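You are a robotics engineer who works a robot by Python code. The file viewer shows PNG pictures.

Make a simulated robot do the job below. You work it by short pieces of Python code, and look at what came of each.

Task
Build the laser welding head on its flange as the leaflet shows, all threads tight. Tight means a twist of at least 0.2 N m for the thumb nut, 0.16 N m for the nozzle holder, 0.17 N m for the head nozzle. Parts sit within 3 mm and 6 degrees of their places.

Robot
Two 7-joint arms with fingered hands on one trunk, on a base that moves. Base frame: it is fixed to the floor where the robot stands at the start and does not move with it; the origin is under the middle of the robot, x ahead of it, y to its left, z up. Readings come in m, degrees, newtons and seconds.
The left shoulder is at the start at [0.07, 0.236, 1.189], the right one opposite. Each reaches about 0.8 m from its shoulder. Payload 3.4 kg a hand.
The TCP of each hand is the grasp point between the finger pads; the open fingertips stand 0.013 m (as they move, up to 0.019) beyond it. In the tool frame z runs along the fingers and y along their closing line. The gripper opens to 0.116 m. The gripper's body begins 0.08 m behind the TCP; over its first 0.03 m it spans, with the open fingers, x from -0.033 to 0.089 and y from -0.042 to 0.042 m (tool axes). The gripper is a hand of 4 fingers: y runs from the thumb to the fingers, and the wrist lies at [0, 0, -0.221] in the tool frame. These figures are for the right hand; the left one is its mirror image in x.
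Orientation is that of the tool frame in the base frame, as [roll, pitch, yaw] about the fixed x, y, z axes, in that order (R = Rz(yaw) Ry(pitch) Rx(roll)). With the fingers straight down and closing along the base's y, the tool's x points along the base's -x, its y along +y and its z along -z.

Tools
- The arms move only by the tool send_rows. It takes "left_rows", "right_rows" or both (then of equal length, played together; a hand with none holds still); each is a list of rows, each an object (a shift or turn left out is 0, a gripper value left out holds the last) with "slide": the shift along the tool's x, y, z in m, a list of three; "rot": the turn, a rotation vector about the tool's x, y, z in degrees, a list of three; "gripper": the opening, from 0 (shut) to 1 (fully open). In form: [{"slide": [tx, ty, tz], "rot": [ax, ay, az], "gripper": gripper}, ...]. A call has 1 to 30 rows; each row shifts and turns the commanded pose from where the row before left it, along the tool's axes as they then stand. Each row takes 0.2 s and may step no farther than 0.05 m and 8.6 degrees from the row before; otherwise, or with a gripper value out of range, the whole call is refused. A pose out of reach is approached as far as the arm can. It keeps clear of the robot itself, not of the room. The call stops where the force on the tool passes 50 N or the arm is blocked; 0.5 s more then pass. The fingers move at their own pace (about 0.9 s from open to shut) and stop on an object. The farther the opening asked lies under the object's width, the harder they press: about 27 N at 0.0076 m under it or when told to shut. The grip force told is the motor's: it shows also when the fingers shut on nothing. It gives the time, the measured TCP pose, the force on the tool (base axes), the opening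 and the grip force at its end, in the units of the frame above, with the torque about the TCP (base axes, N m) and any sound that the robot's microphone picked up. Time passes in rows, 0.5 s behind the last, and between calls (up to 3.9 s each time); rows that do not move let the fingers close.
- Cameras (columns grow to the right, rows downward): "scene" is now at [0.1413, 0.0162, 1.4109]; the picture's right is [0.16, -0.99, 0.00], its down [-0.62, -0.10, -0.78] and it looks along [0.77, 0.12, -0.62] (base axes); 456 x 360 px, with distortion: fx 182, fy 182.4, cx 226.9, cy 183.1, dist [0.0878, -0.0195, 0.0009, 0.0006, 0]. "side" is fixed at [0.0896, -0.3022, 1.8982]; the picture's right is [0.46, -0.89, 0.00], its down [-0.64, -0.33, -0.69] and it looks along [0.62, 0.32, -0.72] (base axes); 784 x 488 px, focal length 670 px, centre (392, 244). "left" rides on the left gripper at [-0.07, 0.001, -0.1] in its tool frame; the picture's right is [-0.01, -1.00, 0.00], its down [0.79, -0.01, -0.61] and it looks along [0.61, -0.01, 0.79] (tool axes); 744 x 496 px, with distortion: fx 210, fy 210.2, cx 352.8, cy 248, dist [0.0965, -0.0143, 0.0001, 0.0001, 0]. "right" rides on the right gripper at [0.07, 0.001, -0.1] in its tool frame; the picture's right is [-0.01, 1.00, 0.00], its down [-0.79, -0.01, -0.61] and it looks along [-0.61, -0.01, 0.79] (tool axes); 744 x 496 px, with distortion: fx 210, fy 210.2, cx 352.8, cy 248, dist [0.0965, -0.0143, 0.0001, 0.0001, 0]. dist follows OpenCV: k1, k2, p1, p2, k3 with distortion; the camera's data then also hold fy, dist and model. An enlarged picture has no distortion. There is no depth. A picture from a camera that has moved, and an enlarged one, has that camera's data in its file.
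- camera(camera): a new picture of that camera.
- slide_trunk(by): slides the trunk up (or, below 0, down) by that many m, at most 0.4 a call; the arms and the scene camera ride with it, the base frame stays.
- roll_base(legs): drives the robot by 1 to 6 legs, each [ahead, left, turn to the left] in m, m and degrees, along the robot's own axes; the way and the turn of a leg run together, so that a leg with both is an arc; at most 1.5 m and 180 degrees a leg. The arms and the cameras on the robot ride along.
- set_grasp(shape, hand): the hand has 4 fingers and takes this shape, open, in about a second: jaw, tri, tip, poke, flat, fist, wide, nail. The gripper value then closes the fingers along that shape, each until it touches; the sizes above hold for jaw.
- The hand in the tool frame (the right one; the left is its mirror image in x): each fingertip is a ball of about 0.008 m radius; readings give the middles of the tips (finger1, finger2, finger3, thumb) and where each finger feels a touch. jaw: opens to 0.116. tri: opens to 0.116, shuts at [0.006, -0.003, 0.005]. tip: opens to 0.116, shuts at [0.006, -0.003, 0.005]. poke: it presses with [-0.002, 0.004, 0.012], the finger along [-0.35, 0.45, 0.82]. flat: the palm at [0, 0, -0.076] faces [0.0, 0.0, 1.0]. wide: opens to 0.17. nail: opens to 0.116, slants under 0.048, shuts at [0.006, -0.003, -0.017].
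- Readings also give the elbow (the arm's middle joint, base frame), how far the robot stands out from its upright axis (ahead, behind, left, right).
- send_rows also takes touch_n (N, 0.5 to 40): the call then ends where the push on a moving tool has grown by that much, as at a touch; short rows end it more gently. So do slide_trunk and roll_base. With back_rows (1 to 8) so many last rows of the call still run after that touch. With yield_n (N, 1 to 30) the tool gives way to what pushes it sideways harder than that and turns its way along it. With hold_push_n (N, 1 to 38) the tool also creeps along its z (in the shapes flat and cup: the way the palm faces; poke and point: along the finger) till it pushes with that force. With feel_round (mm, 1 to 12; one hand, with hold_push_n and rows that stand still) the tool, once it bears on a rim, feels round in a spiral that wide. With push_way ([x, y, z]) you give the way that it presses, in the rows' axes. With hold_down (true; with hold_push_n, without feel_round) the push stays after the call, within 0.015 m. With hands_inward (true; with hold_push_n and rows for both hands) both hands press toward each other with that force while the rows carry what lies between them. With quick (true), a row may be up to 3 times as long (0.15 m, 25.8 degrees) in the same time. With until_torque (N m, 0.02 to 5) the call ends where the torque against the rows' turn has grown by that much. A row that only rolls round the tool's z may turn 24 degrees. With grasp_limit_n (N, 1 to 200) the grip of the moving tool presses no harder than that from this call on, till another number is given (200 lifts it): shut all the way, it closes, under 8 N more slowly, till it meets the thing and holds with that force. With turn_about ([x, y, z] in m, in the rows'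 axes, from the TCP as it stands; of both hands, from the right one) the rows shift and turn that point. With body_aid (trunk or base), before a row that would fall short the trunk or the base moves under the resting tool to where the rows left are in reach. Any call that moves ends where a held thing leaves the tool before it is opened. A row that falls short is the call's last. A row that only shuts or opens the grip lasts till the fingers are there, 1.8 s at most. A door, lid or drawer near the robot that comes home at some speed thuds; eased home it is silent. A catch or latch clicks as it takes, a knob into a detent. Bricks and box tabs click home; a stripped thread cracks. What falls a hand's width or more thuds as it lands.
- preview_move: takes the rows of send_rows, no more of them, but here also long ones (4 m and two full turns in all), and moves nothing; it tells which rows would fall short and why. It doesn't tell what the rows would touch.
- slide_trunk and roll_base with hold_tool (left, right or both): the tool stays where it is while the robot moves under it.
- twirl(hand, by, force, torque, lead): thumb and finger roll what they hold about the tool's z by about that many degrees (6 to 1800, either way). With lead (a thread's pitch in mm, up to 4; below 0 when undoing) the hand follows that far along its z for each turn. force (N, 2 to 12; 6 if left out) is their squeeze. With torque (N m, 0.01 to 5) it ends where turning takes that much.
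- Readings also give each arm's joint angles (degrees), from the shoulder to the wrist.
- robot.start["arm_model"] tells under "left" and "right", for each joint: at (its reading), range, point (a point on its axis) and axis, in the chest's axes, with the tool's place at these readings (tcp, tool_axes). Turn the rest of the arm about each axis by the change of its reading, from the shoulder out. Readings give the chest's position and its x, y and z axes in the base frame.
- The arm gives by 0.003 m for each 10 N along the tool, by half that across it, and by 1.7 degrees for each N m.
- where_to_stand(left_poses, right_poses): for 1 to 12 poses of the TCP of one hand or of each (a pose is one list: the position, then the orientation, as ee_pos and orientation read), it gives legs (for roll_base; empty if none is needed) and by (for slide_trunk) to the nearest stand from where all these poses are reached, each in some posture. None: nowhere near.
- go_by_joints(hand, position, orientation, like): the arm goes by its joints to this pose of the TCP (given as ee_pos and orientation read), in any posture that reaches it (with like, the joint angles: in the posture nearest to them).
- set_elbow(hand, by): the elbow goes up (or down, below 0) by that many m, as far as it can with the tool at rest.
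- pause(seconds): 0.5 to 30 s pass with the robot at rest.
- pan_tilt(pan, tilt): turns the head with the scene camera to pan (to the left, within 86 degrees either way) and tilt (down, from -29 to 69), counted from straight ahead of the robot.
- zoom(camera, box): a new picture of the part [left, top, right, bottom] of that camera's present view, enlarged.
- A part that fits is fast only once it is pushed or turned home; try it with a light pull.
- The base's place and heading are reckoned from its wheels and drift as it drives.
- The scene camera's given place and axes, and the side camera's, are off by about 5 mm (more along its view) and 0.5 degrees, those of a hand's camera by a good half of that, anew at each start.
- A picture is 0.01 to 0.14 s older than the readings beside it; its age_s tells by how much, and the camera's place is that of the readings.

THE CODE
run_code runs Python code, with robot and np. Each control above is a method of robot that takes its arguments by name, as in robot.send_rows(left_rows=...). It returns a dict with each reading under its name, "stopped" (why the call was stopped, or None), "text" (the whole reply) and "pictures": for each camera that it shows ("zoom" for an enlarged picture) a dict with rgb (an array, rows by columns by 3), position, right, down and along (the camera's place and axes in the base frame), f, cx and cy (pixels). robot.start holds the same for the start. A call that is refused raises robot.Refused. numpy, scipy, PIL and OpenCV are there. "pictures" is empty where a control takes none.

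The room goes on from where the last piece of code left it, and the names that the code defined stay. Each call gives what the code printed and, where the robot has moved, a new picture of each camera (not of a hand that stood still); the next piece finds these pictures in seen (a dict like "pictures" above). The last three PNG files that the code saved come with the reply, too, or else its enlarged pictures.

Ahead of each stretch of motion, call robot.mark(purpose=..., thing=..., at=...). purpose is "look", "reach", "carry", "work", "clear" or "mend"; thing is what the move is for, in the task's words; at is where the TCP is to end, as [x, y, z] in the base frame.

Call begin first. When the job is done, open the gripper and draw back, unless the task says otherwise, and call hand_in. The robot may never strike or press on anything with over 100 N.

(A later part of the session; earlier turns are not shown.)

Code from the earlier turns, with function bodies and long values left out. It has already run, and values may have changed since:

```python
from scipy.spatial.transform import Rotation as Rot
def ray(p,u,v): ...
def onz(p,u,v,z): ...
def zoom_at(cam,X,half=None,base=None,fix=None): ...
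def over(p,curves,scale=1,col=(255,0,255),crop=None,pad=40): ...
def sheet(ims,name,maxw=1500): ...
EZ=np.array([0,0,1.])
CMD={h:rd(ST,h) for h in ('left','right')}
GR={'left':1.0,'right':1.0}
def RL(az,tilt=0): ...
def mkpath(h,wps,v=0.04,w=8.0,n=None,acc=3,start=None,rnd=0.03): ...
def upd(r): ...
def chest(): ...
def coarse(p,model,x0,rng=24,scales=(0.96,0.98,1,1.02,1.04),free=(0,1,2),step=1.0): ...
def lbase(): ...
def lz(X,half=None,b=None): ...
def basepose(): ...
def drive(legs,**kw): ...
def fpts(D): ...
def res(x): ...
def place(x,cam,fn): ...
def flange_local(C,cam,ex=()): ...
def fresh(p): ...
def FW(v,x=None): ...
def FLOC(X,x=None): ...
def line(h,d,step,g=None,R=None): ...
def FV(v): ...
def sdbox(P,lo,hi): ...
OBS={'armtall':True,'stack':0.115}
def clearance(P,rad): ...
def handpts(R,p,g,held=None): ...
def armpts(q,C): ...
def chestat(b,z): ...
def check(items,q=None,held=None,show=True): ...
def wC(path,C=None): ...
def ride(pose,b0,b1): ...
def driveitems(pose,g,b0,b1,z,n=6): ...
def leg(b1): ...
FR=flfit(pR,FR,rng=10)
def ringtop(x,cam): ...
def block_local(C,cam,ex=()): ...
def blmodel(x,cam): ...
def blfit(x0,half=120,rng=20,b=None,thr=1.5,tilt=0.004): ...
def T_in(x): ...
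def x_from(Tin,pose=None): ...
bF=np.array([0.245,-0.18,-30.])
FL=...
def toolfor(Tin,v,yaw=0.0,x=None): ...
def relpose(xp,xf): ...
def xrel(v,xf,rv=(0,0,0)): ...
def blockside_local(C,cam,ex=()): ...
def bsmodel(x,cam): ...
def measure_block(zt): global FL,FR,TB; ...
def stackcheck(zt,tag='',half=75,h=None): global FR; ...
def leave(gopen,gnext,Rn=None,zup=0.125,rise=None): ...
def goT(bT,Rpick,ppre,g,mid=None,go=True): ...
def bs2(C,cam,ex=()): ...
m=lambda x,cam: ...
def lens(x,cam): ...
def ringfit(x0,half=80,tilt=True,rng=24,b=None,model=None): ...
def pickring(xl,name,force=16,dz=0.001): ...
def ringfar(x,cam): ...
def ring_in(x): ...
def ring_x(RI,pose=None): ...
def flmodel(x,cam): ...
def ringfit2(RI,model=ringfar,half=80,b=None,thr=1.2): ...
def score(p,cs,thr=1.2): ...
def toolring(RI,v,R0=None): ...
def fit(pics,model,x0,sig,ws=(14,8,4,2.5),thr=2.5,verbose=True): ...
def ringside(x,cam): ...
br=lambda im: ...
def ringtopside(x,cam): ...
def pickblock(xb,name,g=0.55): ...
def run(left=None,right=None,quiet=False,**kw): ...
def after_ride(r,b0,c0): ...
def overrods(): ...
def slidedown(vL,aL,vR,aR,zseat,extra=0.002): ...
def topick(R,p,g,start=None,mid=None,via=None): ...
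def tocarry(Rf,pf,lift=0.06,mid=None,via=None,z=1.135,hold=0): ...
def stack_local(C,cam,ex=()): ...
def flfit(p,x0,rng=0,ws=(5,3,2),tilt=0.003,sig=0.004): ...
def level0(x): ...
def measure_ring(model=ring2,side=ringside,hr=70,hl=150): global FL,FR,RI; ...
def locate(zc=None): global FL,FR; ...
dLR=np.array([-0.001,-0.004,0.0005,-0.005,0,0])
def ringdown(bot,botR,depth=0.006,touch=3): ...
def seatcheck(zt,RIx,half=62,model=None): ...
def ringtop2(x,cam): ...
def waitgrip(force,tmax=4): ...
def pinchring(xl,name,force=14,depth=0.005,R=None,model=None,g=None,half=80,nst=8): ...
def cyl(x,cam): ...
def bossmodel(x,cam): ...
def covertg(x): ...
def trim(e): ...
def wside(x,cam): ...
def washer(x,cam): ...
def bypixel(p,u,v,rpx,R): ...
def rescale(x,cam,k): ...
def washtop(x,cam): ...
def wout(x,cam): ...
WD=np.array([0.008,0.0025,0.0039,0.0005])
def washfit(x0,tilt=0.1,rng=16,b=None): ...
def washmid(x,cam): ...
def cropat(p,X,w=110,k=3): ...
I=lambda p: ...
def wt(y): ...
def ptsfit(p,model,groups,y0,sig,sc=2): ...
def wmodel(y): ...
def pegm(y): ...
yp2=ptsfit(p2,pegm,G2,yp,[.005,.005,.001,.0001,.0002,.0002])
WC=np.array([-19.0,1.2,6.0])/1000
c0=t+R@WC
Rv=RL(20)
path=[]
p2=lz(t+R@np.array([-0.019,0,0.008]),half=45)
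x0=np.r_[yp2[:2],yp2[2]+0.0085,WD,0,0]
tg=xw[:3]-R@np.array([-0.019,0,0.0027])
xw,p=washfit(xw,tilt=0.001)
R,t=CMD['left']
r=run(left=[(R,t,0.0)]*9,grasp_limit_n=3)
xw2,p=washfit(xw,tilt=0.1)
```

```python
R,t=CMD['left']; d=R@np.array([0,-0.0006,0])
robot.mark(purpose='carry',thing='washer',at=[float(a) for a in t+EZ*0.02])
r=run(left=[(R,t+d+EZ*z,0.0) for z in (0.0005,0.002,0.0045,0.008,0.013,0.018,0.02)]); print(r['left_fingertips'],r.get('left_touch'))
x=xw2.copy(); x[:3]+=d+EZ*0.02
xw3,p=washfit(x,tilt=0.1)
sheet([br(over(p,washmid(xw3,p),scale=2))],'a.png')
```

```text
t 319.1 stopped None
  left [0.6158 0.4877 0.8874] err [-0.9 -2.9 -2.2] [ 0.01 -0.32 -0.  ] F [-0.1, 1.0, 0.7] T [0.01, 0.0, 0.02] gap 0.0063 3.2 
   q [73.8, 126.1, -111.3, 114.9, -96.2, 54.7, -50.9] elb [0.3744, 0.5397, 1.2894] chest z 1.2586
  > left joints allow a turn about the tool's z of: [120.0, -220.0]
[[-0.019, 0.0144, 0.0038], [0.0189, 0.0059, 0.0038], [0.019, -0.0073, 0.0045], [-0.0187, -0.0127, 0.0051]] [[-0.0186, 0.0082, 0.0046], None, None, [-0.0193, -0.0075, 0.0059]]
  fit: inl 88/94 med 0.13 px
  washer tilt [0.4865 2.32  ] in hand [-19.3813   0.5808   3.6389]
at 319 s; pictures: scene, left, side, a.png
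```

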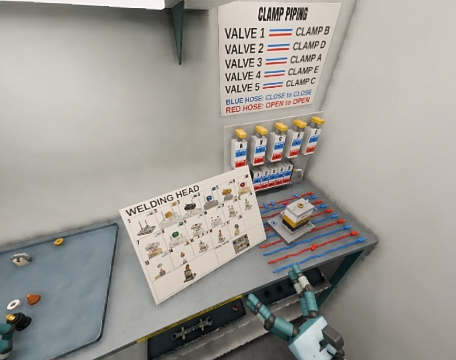

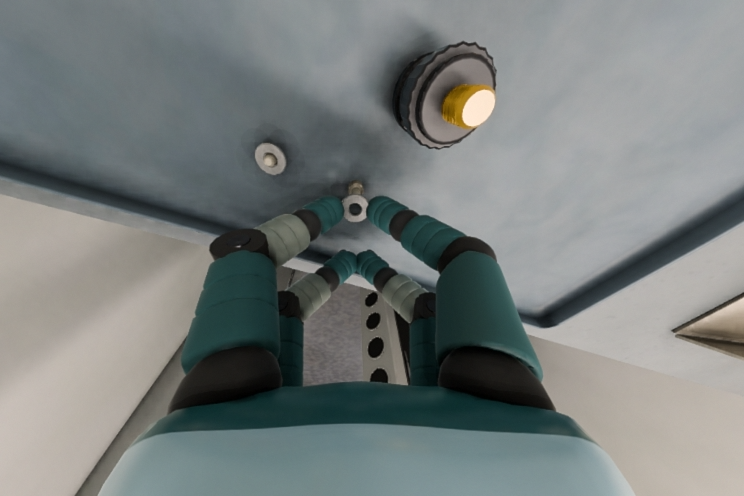

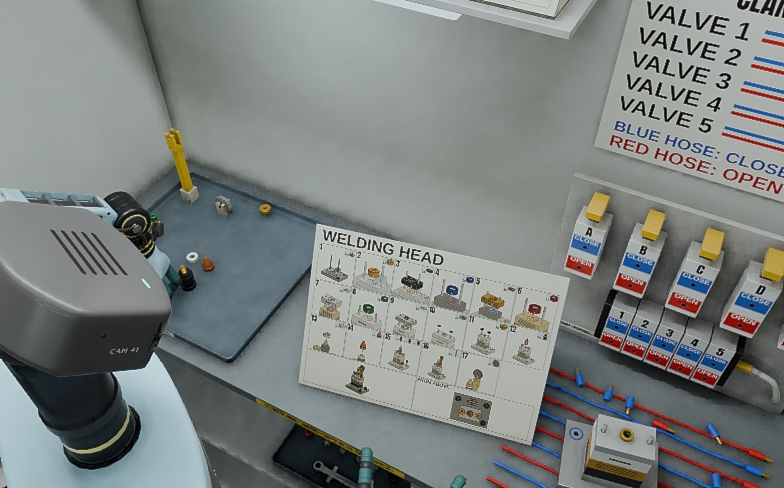

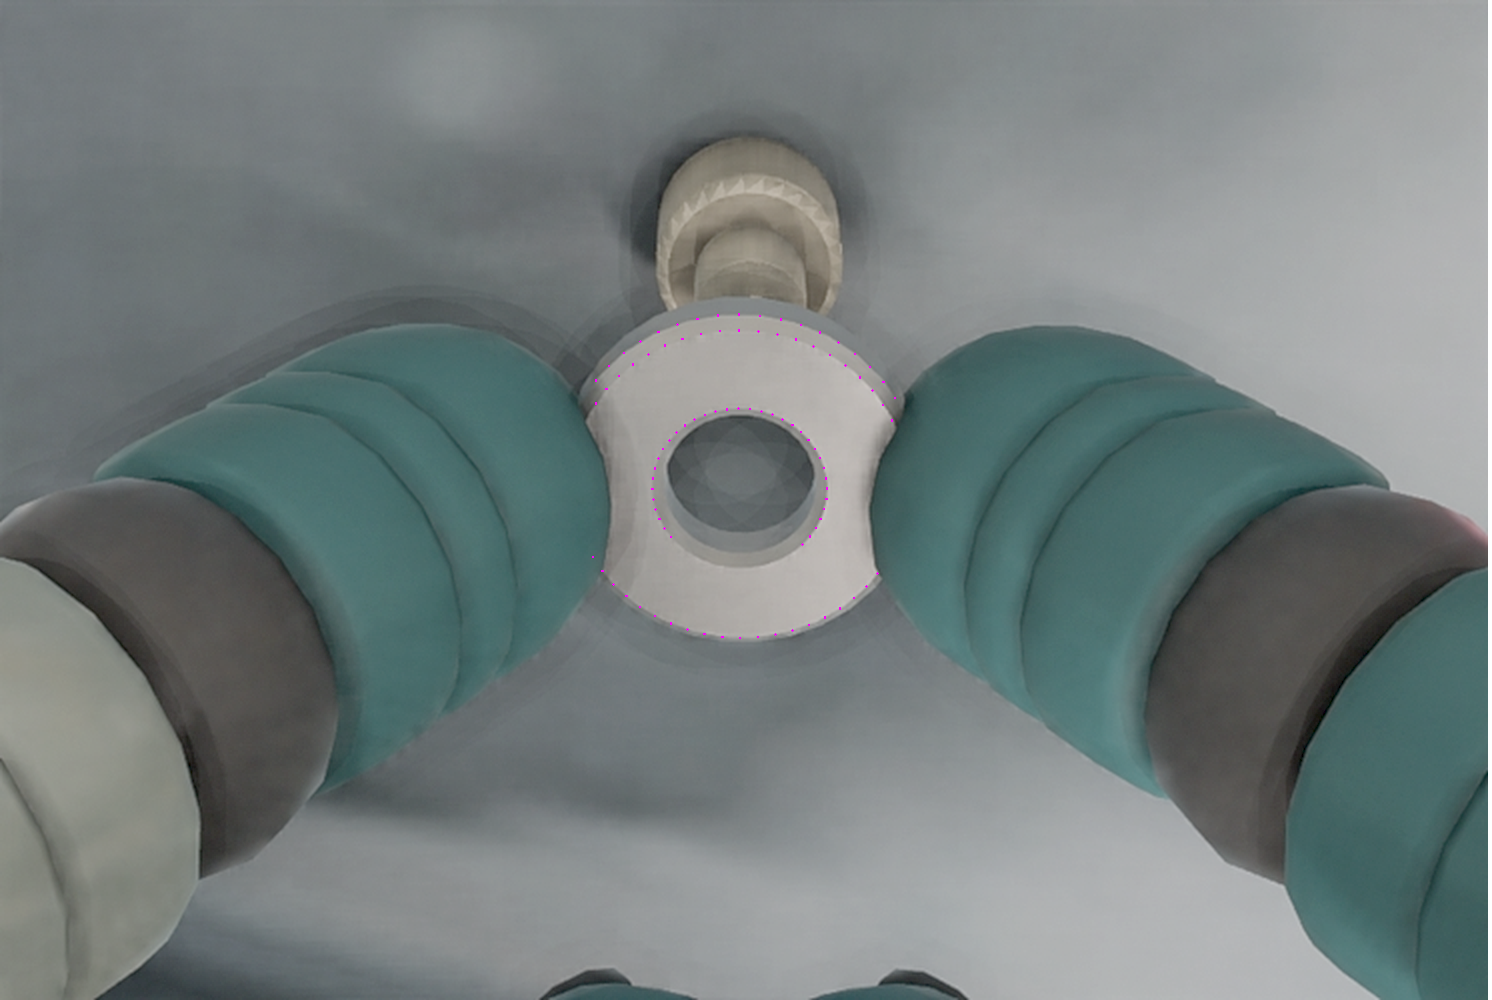

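```python
r=robot.pause(seconds=1.5); upd(r); print(r['left_fingertips'],r.get('left_touch'))
xw4,p4=washfit(xw3,tilt=0.1)
sheet([br(over(p4,washmid(xw4,p4),scale=1))],'a.png')
```

```text
[[-0.019, 0.0144, 0.0038], [0.0189, 0.0059, 0.0038], [0.019, -0.0073, 0.0045], [-0.0187, -0.0127, 0.0051]] [[-0.0183, 0.0083, 0.0046], None, None, [-0.019, -0.0064, 0.0053]]
  fit: inl 81/94 med 0.13 px
  washer tilt [0.5534 2.186 ] in hand [-19.394    0.5757   3.6177]
at 321 s; pictures: scene, side, a.png
```

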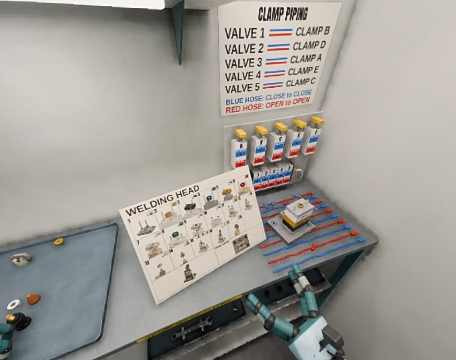

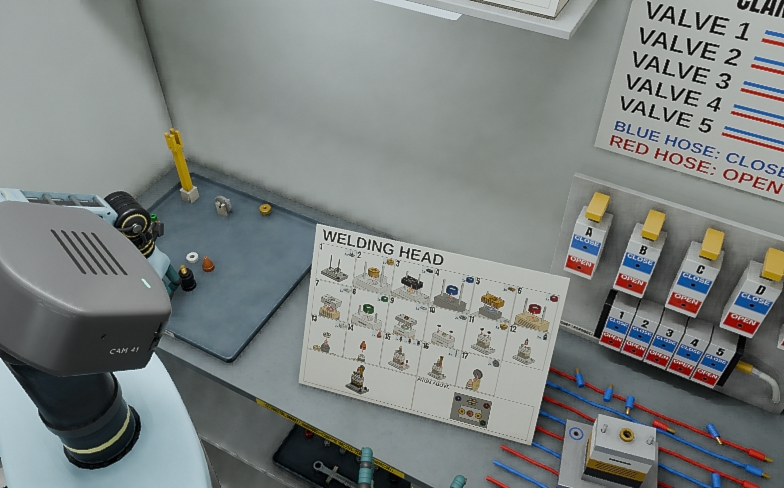

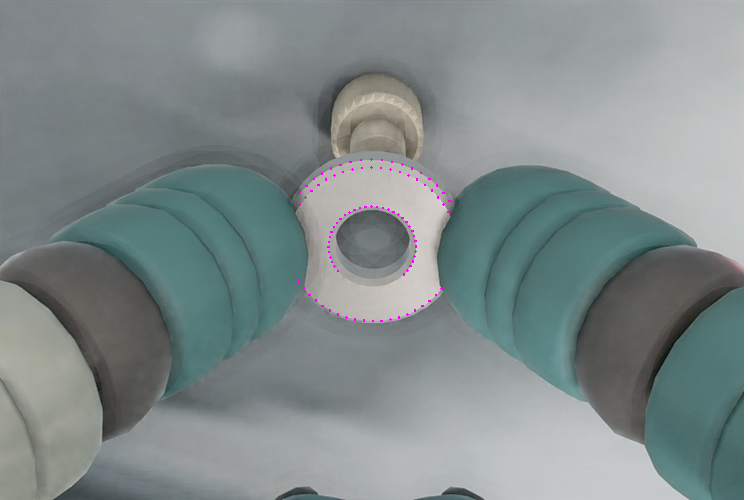

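```python
import linecache
ks=sorted([k for k in linecache.cache if k.startswith('code')],key=lambda k:int(k[4:]))
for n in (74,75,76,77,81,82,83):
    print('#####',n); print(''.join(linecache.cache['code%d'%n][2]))
def src(name):
    for k in ks[::-1]:
        L=linecache.cache[k][2]
        for i,l in enumerate(L):
            if l.startswith('def '+name+'('):
                j=i+1
                while j<len(L) and (L[j].startswith(' ') or L[j].strip()==''): j+=1
                print(''.join(L[i:j])); return
for n in ('flmodel','flfit','check','wC','circ','seg','sil','fit','coarse','level0','driveitems','place','xrel'): src(n)
```

```text
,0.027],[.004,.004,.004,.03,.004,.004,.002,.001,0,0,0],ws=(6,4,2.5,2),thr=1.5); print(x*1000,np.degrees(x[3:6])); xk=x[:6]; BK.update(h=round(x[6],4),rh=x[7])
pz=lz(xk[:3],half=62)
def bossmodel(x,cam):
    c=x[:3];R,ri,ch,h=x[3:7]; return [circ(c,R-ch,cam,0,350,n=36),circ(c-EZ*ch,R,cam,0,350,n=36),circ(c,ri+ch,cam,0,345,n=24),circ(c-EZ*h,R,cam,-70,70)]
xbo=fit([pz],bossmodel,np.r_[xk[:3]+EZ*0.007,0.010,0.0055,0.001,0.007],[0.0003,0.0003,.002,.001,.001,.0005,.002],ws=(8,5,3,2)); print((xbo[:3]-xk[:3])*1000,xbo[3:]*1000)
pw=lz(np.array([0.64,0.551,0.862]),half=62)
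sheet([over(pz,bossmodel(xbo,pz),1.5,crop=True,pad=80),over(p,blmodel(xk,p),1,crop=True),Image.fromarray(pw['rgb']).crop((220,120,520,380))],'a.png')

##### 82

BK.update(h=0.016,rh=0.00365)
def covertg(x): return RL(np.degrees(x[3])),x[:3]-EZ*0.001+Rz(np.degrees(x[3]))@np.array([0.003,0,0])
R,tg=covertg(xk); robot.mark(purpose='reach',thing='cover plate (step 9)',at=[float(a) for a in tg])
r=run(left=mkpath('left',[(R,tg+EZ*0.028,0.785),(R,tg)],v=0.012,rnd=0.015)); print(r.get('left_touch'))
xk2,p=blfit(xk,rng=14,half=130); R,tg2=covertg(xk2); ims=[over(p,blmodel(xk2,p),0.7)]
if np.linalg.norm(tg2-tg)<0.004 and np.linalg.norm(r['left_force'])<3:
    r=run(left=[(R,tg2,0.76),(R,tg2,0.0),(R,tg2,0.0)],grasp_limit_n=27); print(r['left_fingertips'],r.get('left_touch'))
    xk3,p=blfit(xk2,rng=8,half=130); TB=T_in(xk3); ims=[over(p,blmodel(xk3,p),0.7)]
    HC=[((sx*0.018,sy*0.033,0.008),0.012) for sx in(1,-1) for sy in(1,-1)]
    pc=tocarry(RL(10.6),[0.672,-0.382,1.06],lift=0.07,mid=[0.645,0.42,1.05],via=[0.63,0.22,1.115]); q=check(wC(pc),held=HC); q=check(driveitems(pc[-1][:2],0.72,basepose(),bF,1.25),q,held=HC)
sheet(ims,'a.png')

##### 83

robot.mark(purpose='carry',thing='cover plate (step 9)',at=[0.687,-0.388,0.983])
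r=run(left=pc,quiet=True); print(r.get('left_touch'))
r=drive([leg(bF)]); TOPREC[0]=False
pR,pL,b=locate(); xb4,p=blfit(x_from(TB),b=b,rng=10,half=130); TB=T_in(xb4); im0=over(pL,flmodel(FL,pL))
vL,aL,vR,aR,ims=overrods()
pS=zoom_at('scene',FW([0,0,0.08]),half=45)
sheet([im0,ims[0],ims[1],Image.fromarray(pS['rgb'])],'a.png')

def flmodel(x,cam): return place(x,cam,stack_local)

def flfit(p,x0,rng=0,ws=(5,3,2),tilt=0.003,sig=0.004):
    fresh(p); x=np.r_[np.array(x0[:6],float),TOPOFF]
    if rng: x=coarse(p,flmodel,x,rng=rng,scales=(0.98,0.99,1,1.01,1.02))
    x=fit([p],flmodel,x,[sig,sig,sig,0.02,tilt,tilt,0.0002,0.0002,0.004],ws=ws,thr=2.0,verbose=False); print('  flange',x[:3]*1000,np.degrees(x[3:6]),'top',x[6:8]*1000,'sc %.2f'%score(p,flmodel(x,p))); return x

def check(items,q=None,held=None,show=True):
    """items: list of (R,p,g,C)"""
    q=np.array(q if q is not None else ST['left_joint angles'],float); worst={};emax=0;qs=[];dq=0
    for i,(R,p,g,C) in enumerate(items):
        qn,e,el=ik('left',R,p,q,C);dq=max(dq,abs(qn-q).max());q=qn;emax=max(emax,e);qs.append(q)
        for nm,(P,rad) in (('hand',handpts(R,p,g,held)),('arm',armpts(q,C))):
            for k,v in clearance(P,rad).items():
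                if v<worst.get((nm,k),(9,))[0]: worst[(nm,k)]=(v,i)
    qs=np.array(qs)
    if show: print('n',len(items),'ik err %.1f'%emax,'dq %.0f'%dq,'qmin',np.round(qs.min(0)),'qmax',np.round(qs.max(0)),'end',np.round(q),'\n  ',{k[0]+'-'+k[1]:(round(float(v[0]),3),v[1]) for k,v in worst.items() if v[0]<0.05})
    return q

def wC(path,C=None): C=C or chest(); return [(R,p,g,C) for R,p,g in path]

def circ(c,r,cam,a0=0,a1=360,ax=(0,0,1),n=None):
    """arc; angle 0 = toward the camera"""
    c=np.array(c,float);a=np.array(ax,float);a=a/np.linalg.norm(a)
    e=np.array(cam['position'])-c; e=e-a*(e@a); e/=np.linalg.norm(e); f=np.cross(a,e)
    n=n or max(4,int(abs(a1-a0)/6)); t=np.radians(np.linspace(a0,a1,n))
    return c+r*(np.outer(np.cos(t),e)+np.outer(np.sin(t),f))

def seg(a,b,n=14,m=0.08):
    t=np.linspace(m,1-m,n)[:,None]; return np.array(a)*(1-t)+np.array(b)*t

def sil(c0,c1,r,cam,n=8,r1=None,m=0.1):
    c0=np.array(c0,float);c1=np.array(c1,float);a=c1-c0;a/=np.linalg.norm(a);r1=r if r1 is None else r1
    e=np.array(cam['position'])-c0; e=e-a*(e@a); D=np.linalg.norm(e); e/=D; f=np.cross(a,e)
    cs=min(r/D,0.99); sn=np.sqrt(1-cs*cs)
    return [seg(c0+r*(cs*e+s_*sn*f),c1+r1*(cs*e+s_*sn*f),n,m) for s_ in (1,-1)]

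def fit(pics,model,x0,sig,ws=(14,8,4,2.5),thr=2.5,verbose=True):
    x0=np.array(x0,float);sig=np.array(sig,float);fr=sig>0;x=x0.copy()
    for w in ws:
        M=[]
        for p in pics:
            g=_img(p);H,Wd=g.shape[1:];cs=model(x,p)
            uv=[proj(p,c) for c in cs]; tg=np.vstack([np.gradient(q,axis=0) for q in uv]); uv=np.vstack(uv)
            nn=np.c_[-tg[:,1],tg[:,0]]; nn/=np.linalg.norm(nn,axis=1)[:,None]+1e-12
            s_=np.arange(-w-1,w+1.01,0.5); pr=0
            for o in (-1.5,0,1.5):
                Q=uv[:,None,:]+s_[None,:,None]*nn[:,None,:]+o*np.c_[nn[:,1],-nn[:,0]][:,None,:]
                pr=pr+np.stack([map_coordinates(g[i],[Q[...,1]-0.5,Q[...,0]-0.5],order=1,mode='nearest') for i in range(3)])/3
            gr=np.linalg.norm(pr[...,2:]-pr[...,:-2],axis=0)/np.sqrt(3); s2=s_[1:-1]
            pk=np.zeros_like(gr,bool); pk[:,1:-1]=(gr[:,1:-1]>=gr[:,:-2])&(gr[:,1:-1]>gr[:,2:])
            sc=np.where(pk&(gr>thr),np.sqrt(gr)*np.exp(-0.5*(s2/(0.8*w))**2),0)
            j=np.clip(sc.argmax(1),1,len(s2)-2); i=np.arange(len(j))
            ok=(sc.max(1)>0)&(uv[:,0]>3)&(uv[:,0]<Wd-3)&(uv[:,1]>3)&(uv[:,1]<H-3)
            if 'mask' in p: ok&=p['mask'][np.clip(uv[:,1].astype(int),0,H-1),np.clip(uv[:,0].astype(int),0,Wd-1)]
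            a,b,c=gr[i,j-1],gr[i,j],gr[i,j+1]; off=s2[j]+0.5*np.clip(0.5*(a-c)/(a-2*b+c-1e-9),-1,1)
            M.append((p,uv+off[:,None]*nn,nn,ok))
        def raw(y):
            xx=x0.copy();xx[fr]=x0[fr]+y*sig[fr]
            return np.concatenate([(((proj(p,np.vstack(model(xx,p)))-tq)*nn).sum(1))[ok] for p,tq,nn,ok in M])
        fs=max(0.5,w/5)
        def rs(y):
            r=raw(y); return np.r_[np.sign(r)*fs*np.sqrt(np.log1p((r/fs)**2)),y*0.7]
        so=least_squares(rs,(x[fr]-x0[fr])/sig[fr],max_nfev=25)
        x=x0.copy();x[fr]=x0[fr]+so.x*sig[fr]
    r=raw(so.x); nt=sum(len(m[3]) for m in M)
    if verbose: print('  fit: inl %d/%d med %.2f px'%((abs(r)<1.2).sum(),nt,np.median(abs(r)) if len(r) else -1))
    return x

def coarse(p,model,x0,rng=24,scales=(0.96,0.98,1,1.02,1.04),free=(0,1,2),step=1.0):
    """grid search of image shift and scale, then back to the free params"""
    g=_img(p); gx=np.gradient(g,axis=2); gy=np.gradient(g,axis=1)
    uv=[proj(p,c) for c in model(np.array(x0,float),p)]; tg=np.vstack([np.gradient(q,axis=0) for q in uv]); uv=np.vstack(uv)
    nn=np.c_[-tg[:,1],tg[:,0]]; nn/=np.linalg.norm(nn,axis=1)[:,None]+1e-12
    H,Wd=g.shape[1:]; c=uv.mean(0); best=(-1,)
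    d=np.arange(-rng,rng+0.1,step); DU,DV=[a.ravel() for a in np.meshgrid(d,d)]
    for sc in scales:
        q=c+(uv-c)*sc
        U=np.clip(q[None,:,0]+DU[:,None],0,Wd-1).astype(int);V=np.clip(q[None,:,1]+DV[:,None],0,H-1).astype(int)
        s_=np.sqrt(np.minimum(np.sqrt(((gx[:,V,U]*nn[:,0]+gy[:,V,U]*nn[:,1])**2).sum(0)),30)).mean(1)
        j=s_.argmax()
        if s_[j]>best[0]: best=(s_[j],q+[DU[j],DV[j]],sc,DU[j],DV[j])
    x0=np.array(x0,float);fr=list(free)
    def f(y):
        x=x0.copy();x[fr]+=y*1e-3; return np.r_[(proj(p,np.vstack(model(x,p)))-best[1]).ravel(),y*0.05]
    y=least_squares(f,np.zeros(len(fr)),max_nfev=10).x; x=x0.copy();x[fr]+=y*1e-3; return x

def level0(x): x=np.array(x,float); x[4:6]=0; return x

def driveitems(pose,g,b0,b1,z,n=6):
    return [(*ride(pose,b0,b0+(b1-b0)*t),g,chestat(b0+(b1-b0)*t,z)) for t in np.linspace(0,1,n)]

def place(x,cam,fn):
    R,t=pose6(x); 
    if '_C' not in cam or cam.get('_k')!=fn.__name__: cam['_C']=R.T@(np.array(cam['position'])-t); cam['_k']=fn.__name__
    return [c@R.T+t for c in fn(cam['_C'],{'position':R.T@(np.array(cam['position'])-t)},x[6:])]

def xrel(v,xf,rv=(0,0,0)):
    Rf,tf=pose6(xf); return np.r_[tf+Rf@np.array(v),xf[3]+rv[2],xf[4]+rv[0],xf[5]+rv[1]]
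at 321 s; pictures: none, as the robot has not moved
```

```python
src('stack_local'); src('clearance'); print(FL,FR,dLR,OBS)
RI=ring_in(xw4)
Rw=RL(41)
pf=FW([0,-0.033,0.111+0.055])-Rw@RI[1]+np.array([-0.005,0.005,0]); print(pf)
pc=tocarry(Rw,pf,lift=0.05,mid=[0.625,0.40,1.02],via=[0.62,0.22,1.10]); q=check(wC(pc)); q=check(driveitems(pc[-1][:2],0.0,basepose(),bF,1.25),q)
Rt,tt=toolring(RI,[0,-0.033,0.106],Rw); check([(Rt,tt,0.2,chestat(bF,1.255))],q)
```

```text
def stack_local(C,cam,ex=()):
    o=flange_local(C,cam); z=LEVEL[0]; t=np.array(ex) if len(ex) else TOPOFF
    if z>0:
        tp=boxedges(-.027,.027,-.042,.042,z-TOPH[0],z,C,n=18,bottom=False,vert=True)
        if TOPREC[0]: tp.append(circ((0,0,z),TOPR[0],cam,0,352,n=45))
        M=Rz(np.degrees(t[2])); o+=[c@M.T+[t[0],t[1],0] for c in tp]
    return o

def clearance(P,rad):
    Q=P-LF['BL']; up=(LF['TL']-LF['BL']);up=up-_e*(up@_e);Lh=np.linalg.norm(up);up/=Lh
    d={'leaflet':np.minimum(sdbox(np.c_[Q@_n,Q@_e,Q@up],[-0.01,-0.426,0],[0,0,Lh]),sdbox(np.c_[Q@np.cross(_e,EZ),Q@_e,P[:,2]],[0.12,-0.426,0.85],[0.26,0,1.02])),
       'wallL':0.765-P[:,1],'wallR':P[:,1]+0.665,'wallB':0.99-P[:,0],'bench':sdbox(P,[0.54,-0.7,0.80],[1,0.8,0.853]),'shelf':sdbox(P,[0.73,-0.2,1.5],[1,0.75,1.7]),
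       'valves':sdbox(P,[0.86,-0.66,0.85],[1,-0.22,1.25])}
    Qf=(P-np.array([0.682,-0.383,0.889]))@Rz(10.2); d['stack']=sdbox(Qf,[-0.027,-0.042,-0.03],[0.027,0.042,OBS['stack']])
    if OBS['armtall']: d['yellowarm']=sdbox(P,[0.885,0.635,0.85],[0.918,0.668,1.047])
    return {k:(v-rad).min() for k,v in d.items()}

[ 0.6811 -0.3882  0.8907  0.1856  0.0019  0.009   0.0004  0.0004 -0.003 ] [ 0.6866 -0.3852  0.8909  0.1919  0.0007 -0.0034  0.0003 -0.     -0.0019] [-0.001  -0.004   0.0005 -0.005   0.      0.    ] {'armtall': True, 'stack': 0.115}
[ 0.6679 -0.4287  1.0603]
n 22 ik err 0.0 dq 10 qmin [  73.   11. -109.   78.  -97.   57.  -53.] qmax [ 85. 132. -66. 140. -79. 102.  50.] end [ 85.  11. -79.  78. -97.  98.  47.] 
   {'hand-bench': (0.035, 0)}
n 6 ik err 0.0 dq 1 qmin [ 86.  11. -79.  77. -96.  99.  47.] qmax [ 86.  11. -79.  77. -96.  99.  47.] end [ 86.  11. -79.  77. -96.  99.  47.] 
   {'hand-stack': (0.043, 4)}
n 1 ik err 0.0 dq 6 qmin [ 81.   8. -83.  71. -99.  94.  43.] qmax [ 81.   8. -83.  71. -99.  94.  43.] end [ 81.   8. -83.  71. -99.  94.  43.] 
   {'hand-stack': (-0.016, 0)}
at 321 s; pictures: none, as the robot has not moved
```

```python
robot.mark(purpose='carry',thing='first washer (step 10)',at=[float(a) for a in tt])
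r=run(left=pc,quiet=True); print(r.get('left_touch'))
xw5,p=washfit(ring_x(RI)); RI=ring_in(xw5)
if r.get('left_touch') and abs(np.degrees(xw5[7:])).max()<8:
    r=drive([leg(bF)])
    pR,pL,b=locate(); xw5,p=washfit(ring_x(RI),b=b); RI=ring_in(xw5)
    sheet([over(pL,flmodel(FL,pL)),over(pR,flmodel(FR,pR)),over(p,washmid(xw5,p))],'a.png')
else: sheet([over(p,washmid(xw5,p))],'a.png')
```

```text
t 322.7 stopped stopped in row 9 (left hand): the held thing left the tool; the commanded pose is now the measured one
  left [0.6249 0.3658 1.0322] err [ 0.8 -3.3 -1.4] [ 0.15 -0.26 -0.17] F [0.4, 0.6, -0.7] T [-0.08, 0.04, 0.0] gap 0.0 0.0 
   q [73.3, 126.7, -78.2, 136.3, -84.6, 81.6, -20.3] elb [0.3717, 0.5383, 1.2937] chest z 1.2483
  > left joints allow a turn about the tool's z of: [150.0, -190.0]
  > heard: thud
  > stopped in row 9 (left hand): the held thing left the tool; the commanded pose is now the measured one
None
  fit: inl 18/94 med 0.54 px
  washer tilt [ 5.1261 -2.0454] in hand [-17.7963  -1.1276   5.085 ]
at 323 s; pictures: scene, left, side, a.png
```

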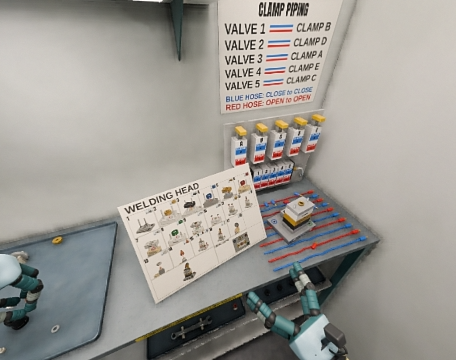

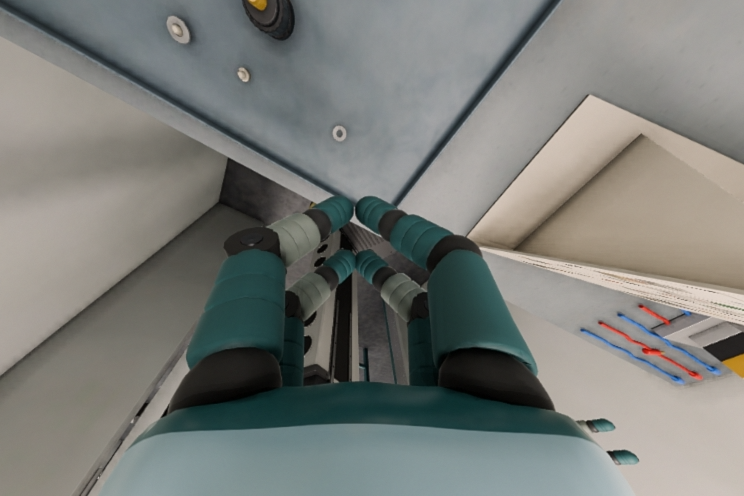

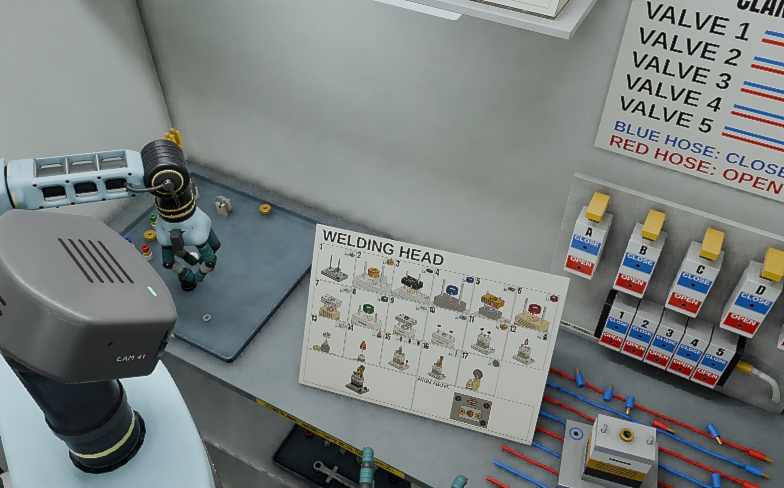

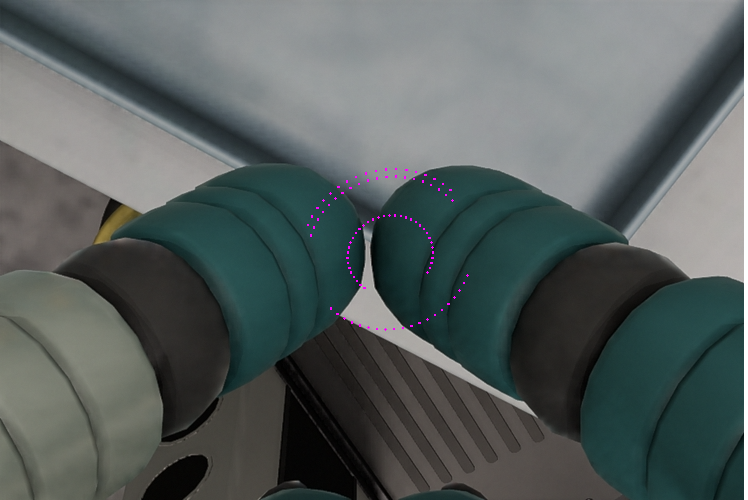

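```python
b=lbase()
Xw=onz(b,339,133,0.8606); print(Xw)
p=lz(Xw,half=40,b=b)
x=coarse(p,washer,np.r_[Xw,WD,0,0],rng=20,scales=(0.98,1,1.02)); xw=fit([p],washer,x,[.004,.004,.004,0,0,0,0,.001,.001],ws=(4,2.5,2)); print(xw)
ps=zoom_at('scene',Xw,half=38)
sheet([over(p,washer(xw,p)),I(ps)],'a.png')
R,t=CMD['left']; print(t,np.degrees(np.arctan2(-R[1,0],-R[0,0])))
check([(R,t,1.0,chest())])
# slant of the last phalanx in the jaw pinch
def onx(p,u,v,xt=-0.019,pose=None):
    R,t=pose or CMD['left']; o,d=ray(p,u,v); o=R.T@(o-t); d=R.T@d; return (o+d*(xt-o[0])/d[0])*1000
print(onx(b,339,210),onx(b,313,226),onx(b,255,243))
```

```text
[0.639  0.3973 0.8606]
  fit: inl 124/137 med 0.10 px
[0.6383 0.3965 0.8586 0.008  0.0025 0.0039 0.0005 0.0001 0.    ]
[0.6241 0.3691 1.0336] 29.46838661336617
n 1 ik err 0.0 dq 1 qmin [ 73. 127. -78. 135. -84.  82. -21.] qmax [ 73. 127. -78. 135. -84.  82. -21.] end [ 73. 127. -78. 135. -84.  82. -21.] 
   {}
[-19.       9.2207   3.6945] [-19.      20.7633 -12.8854] [-19.      42.6109 -26.8862]
at 323 s; pictures: a.png
```

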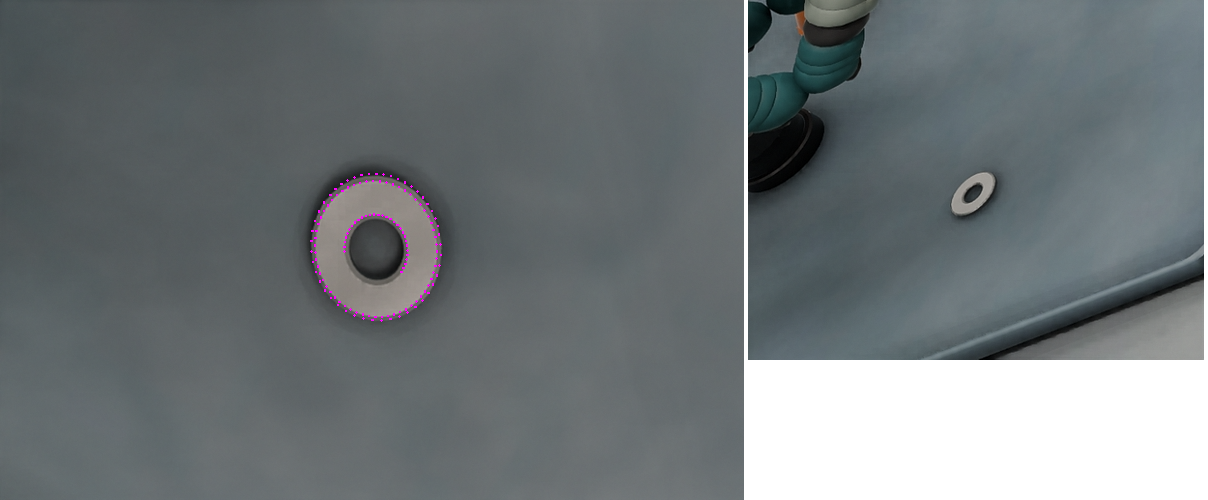

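```python
Rn=RL(38)
tgN=xw[:3]-EZ*0.0025-Rn@np.array([-0.019,0,-0.007])
robot.mark(purpose='mend',thing='first washer (step 10)',at=[float(a) for a in tgN])
r=robot.set_grasp(shape='nail',hand='left'); upd(r); GR['left']=1.0; print(r['left_fingertips'],r['left_finger_gap'])
R,t=CMD['left']
pa=mkpath('left',[(Rn,tgN+EZ*0.085,0.225),(Rn,tgN+EZ*0.04,0.225)],v=0.025,rnd=0.02)
r=run(left=pa,grasp_limit_n=5); print(r['left_fingertips'],r.get('left_touch'))
R,t=CMD['left']
p=lz(t+R@np.array([-0.019,0,0.0]),half=110)
q=zoom_at('scene',t+R@np.array([-0.0,0,-0.015]),half=45); s_=zoom_at('side',t+R@np.array([-0.0,0,-0.015]),half=50); pr=zoom_at('right',t+R@np.array([-0.0,0,-0.015]),half=62)
sheet([br(I(a)) for a in (p,q,s_,pr)],'a.png',maxw=1600)
```

```text
[[-0.0189, 0.0619, 0.0069], [0.0196, 0.0627, 0.0062], [0.019, -0.0635, 0.0061], [-0.0187, -0.0631, 0.0065]] 0.1161
t 326.1 stopped None
  left [0.6258 0.3839 0.8863] err [ 2.4 -0.9 -2.8] [ 0.07 -0.58 -0.4 ] F [-0.7, 2.0, 0.0] T [-0.01, -0.01, 0.02] gap 0.0261 0.1 
   q [63.7, 116.4, -100.9, 127.4, -103.4, 55.3, -8.2] elb [0.4232, 0.5337, 1.2862] chest z 1.2466
  > left joints allow a turn about the tool's z of: [160.0, -180.0]
[[-0.0196, 0.0207, -0.0173], [0.0193, 0.0208, -0.0175], [0.0185, -0.0211, -0.0179], [-0.0188, -0.0214, -0.0159]] None
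at 326 s; pictures: scene, left, side, a.png
```

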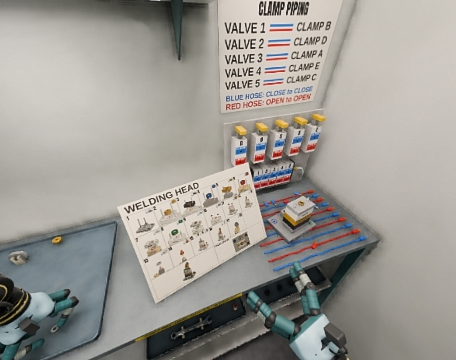

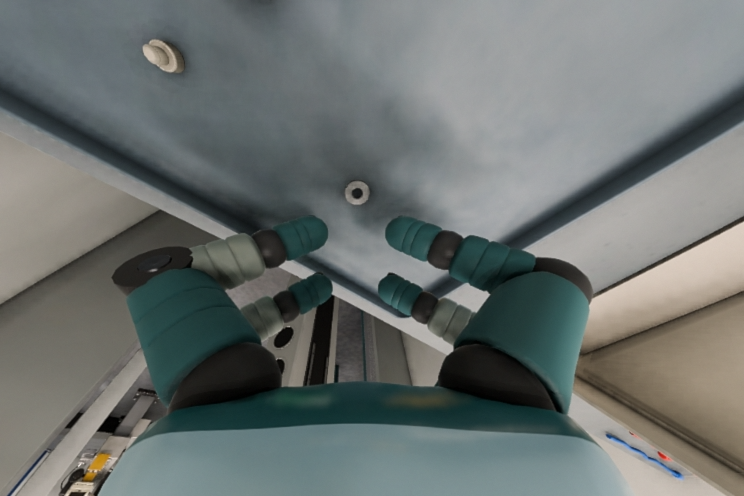

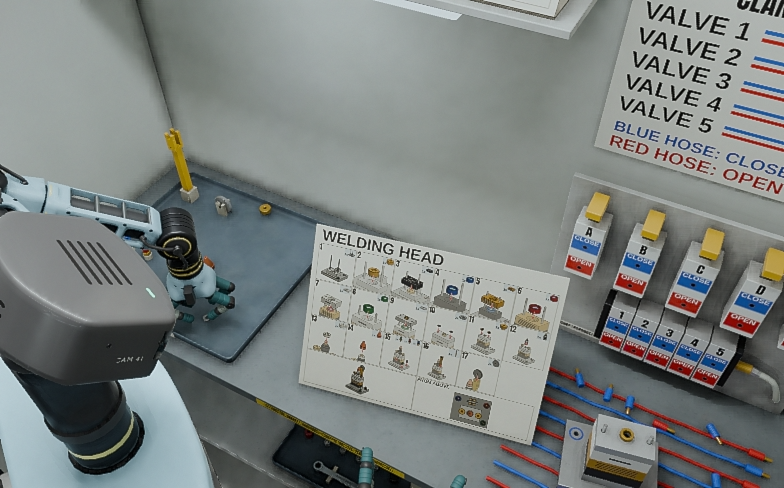

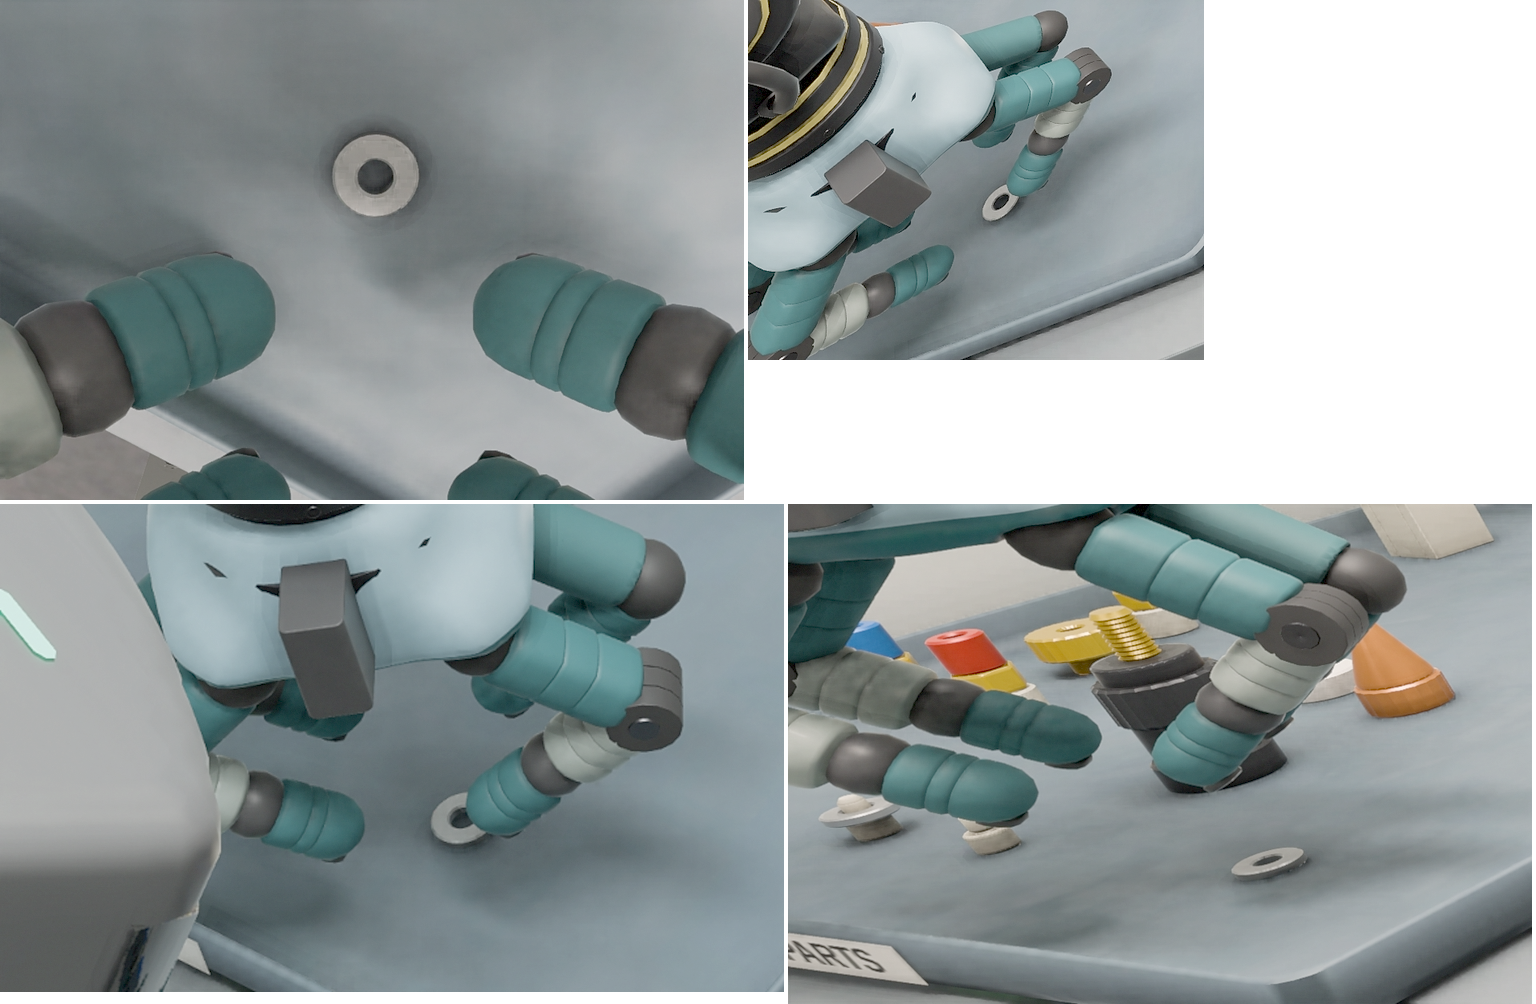

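```python
xw,p=washfit(xw,tilt=0.001,rng=30); print(xw)
trim([0.07,-0.58])
Rn2=RL(38)@Rot.from_rotvec(np.radians([0,0.7,0])).as_matrix()
print('near pair lower by',((Rn2@np.array([0.019,0,0]))[2]-(Rn2@np.array([-0.019,0,0]))[2])*1000)
tg=xw[:3]-EZ*0.0025-Rn2@np.array([-0.0195,-0.0002,-0.0100])
pl=mkpath('left',[(Rn2,tg+EZ*0.015),(Rn2,tg+EZ*0.004)],v=0.005,rnd=0.004,acc=2)+[(Rn2,tg+EZ*d,0.225) for d in np.arange(0.003,-0.0041,-0.001)]
r=run(left=pl,touch_n=2.5); print(r['left_fingertips'],r.get('left_touch'),(CMD['left'][1]-tg)*1000)
xw,p=washfit(xw,tilt=0.001,rng=20)
pr=zoom_at('right',xw[:3],half=40)
sheet([br(over(p,washmid(xw,p))),br(I(pr))],'a.png',maxw=1600)
```

```text
fit: inl 78/94 med 0.17 px
  washer tilt [0.006  0.0041] in hand [-17.7477  -0.9769  28.4586]
[0.6379 0.3949 0.8606 0.008  0.0025 0.0039 0.0005 0.0001 0.0001]
near pair lower by 0.4642460317393924
t 330.0 stopped stopped in row 17 (left hand): the force on the tool changed by as much as was asked; the commanded pose now lies on the row's line, as far along as the tool got
  left [0.6256 0.3824 0.8467] err [ 3.2 -0.6 -2.2] [ 0.52  0.15 -0.01] F [0.9, 0.5, 1.2] T [-0.02, -0.03, 0.03] gap 0.0258 0.0 
   q [61.2, 109.7, -105.1, 121.9, -105.9, 49.8, -5.2] elb [0.4538, 0.5281, 1.2748] chest z 1.2465
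  > left joints allow a turn about the tool's z of: [160.0, -180.0]
  > stopped in row 17 (left hand): the force on the tool changed by as much as was asked; the commanded pose now lies on the row's line, as far along as the tool got
[[-0.0188, 0.0206, -0.0176], [0.0197, 0.021, -0.017], [0.0189, -0.0213, -0.0171], [-0.0188, -0.0214, -0.0159]] [None, None, None, [-0.0218, -0.0192, -0.0081]] [0.  0.  0.5]
  fit: inl 72/94 med 0.28 px
  washer tilt [0.0178 0.0069] in hand [-19.2328  -0.7022 -12.5859]
at 330 s; pictures: scene, left, side, a.png
```

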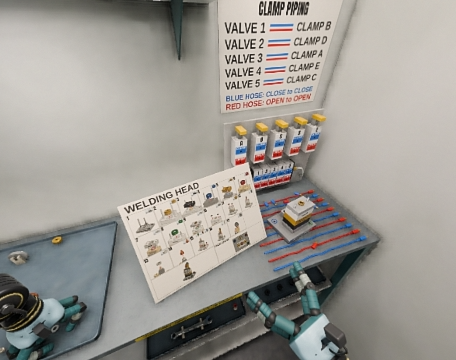

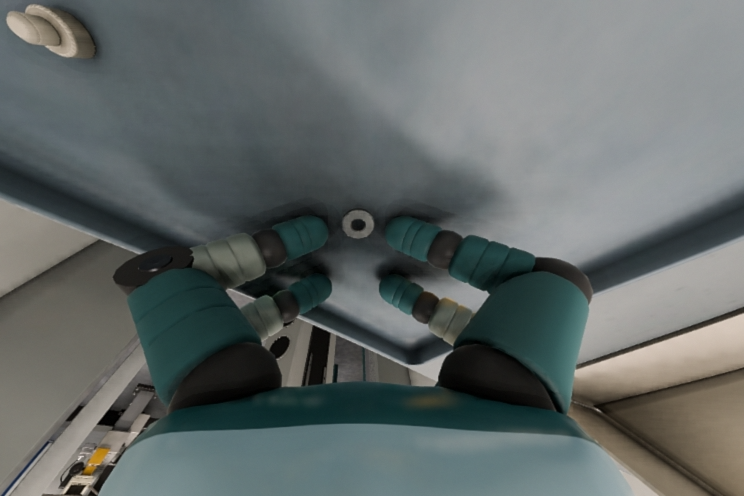

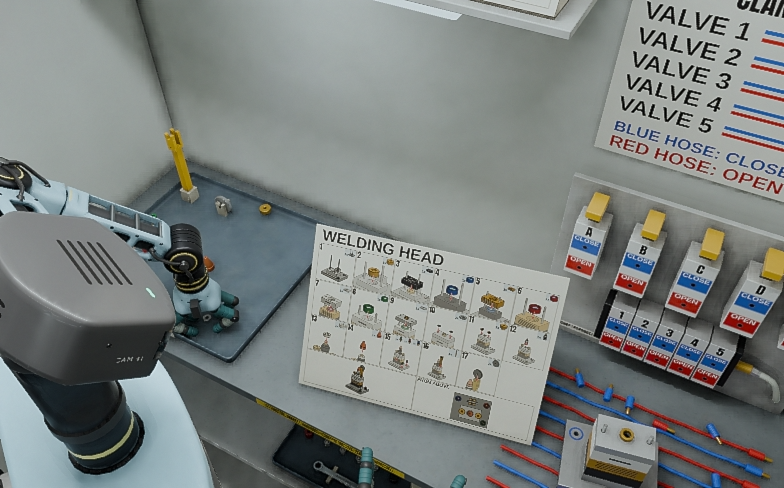

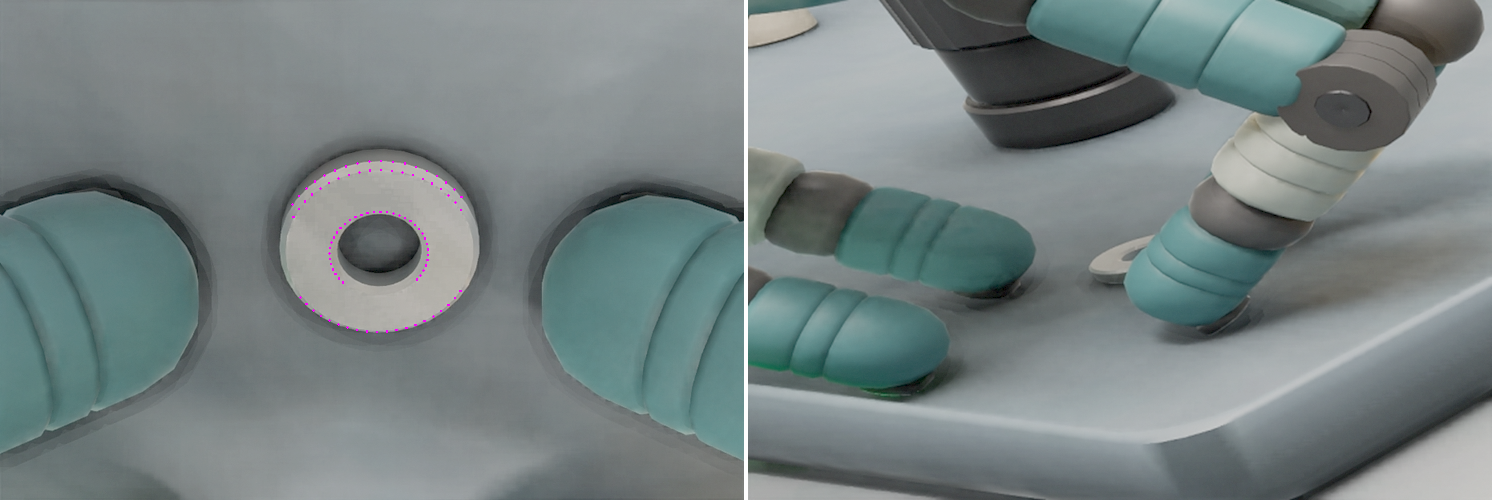

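```python
R,t=CMD['left']
r=run(left=[(R,t,0.225)]*3+[(R,t,0.0)]*9,grasp_limit_n=5,hold_push_n=3); waitgrip(5)
R,t=CMD['left']
p=lz(t+R@np.array([-0.019,0,-0.012]),half=50)
pr=zoom_at('right',xw[:3],half=30)
sheet([br(I(p)),br(I(pr))],'a.png',maxw=1600)
```

```text
t 333.6 stopped None
  left [0.6255 0.3822 0.8463] err [ 3.1 -0.8 -2.2] [ 0.52  0.15 -0.01] F [-0.5, -0.9, 3.0] T [0.03, -0.04, 0.0] gap 0.0043 4.4 
   q [61.0, 109.6, -105.1, 121.9, -106.0, 49.7, -5.1] elb [0.4552, 0.5266, 1.2721] chest z 1.2466
  > left joints allow a turn about the tool's z of: [160.0, -180.0]
  grip 4.4 waited 0 [[-0.0182, 0.011, -0.018], [0.0189, 0.0056, -0.0191], [0.0186, -0.0074, -0.0192], [-0.0185, -0.0113, -0.018]] [[-0.0193, 0.0086, -0.0099], None, None, [-0.0189, -0.0071, -0.011]]
at 334 s; pictures: scene, left, side, a.png
```

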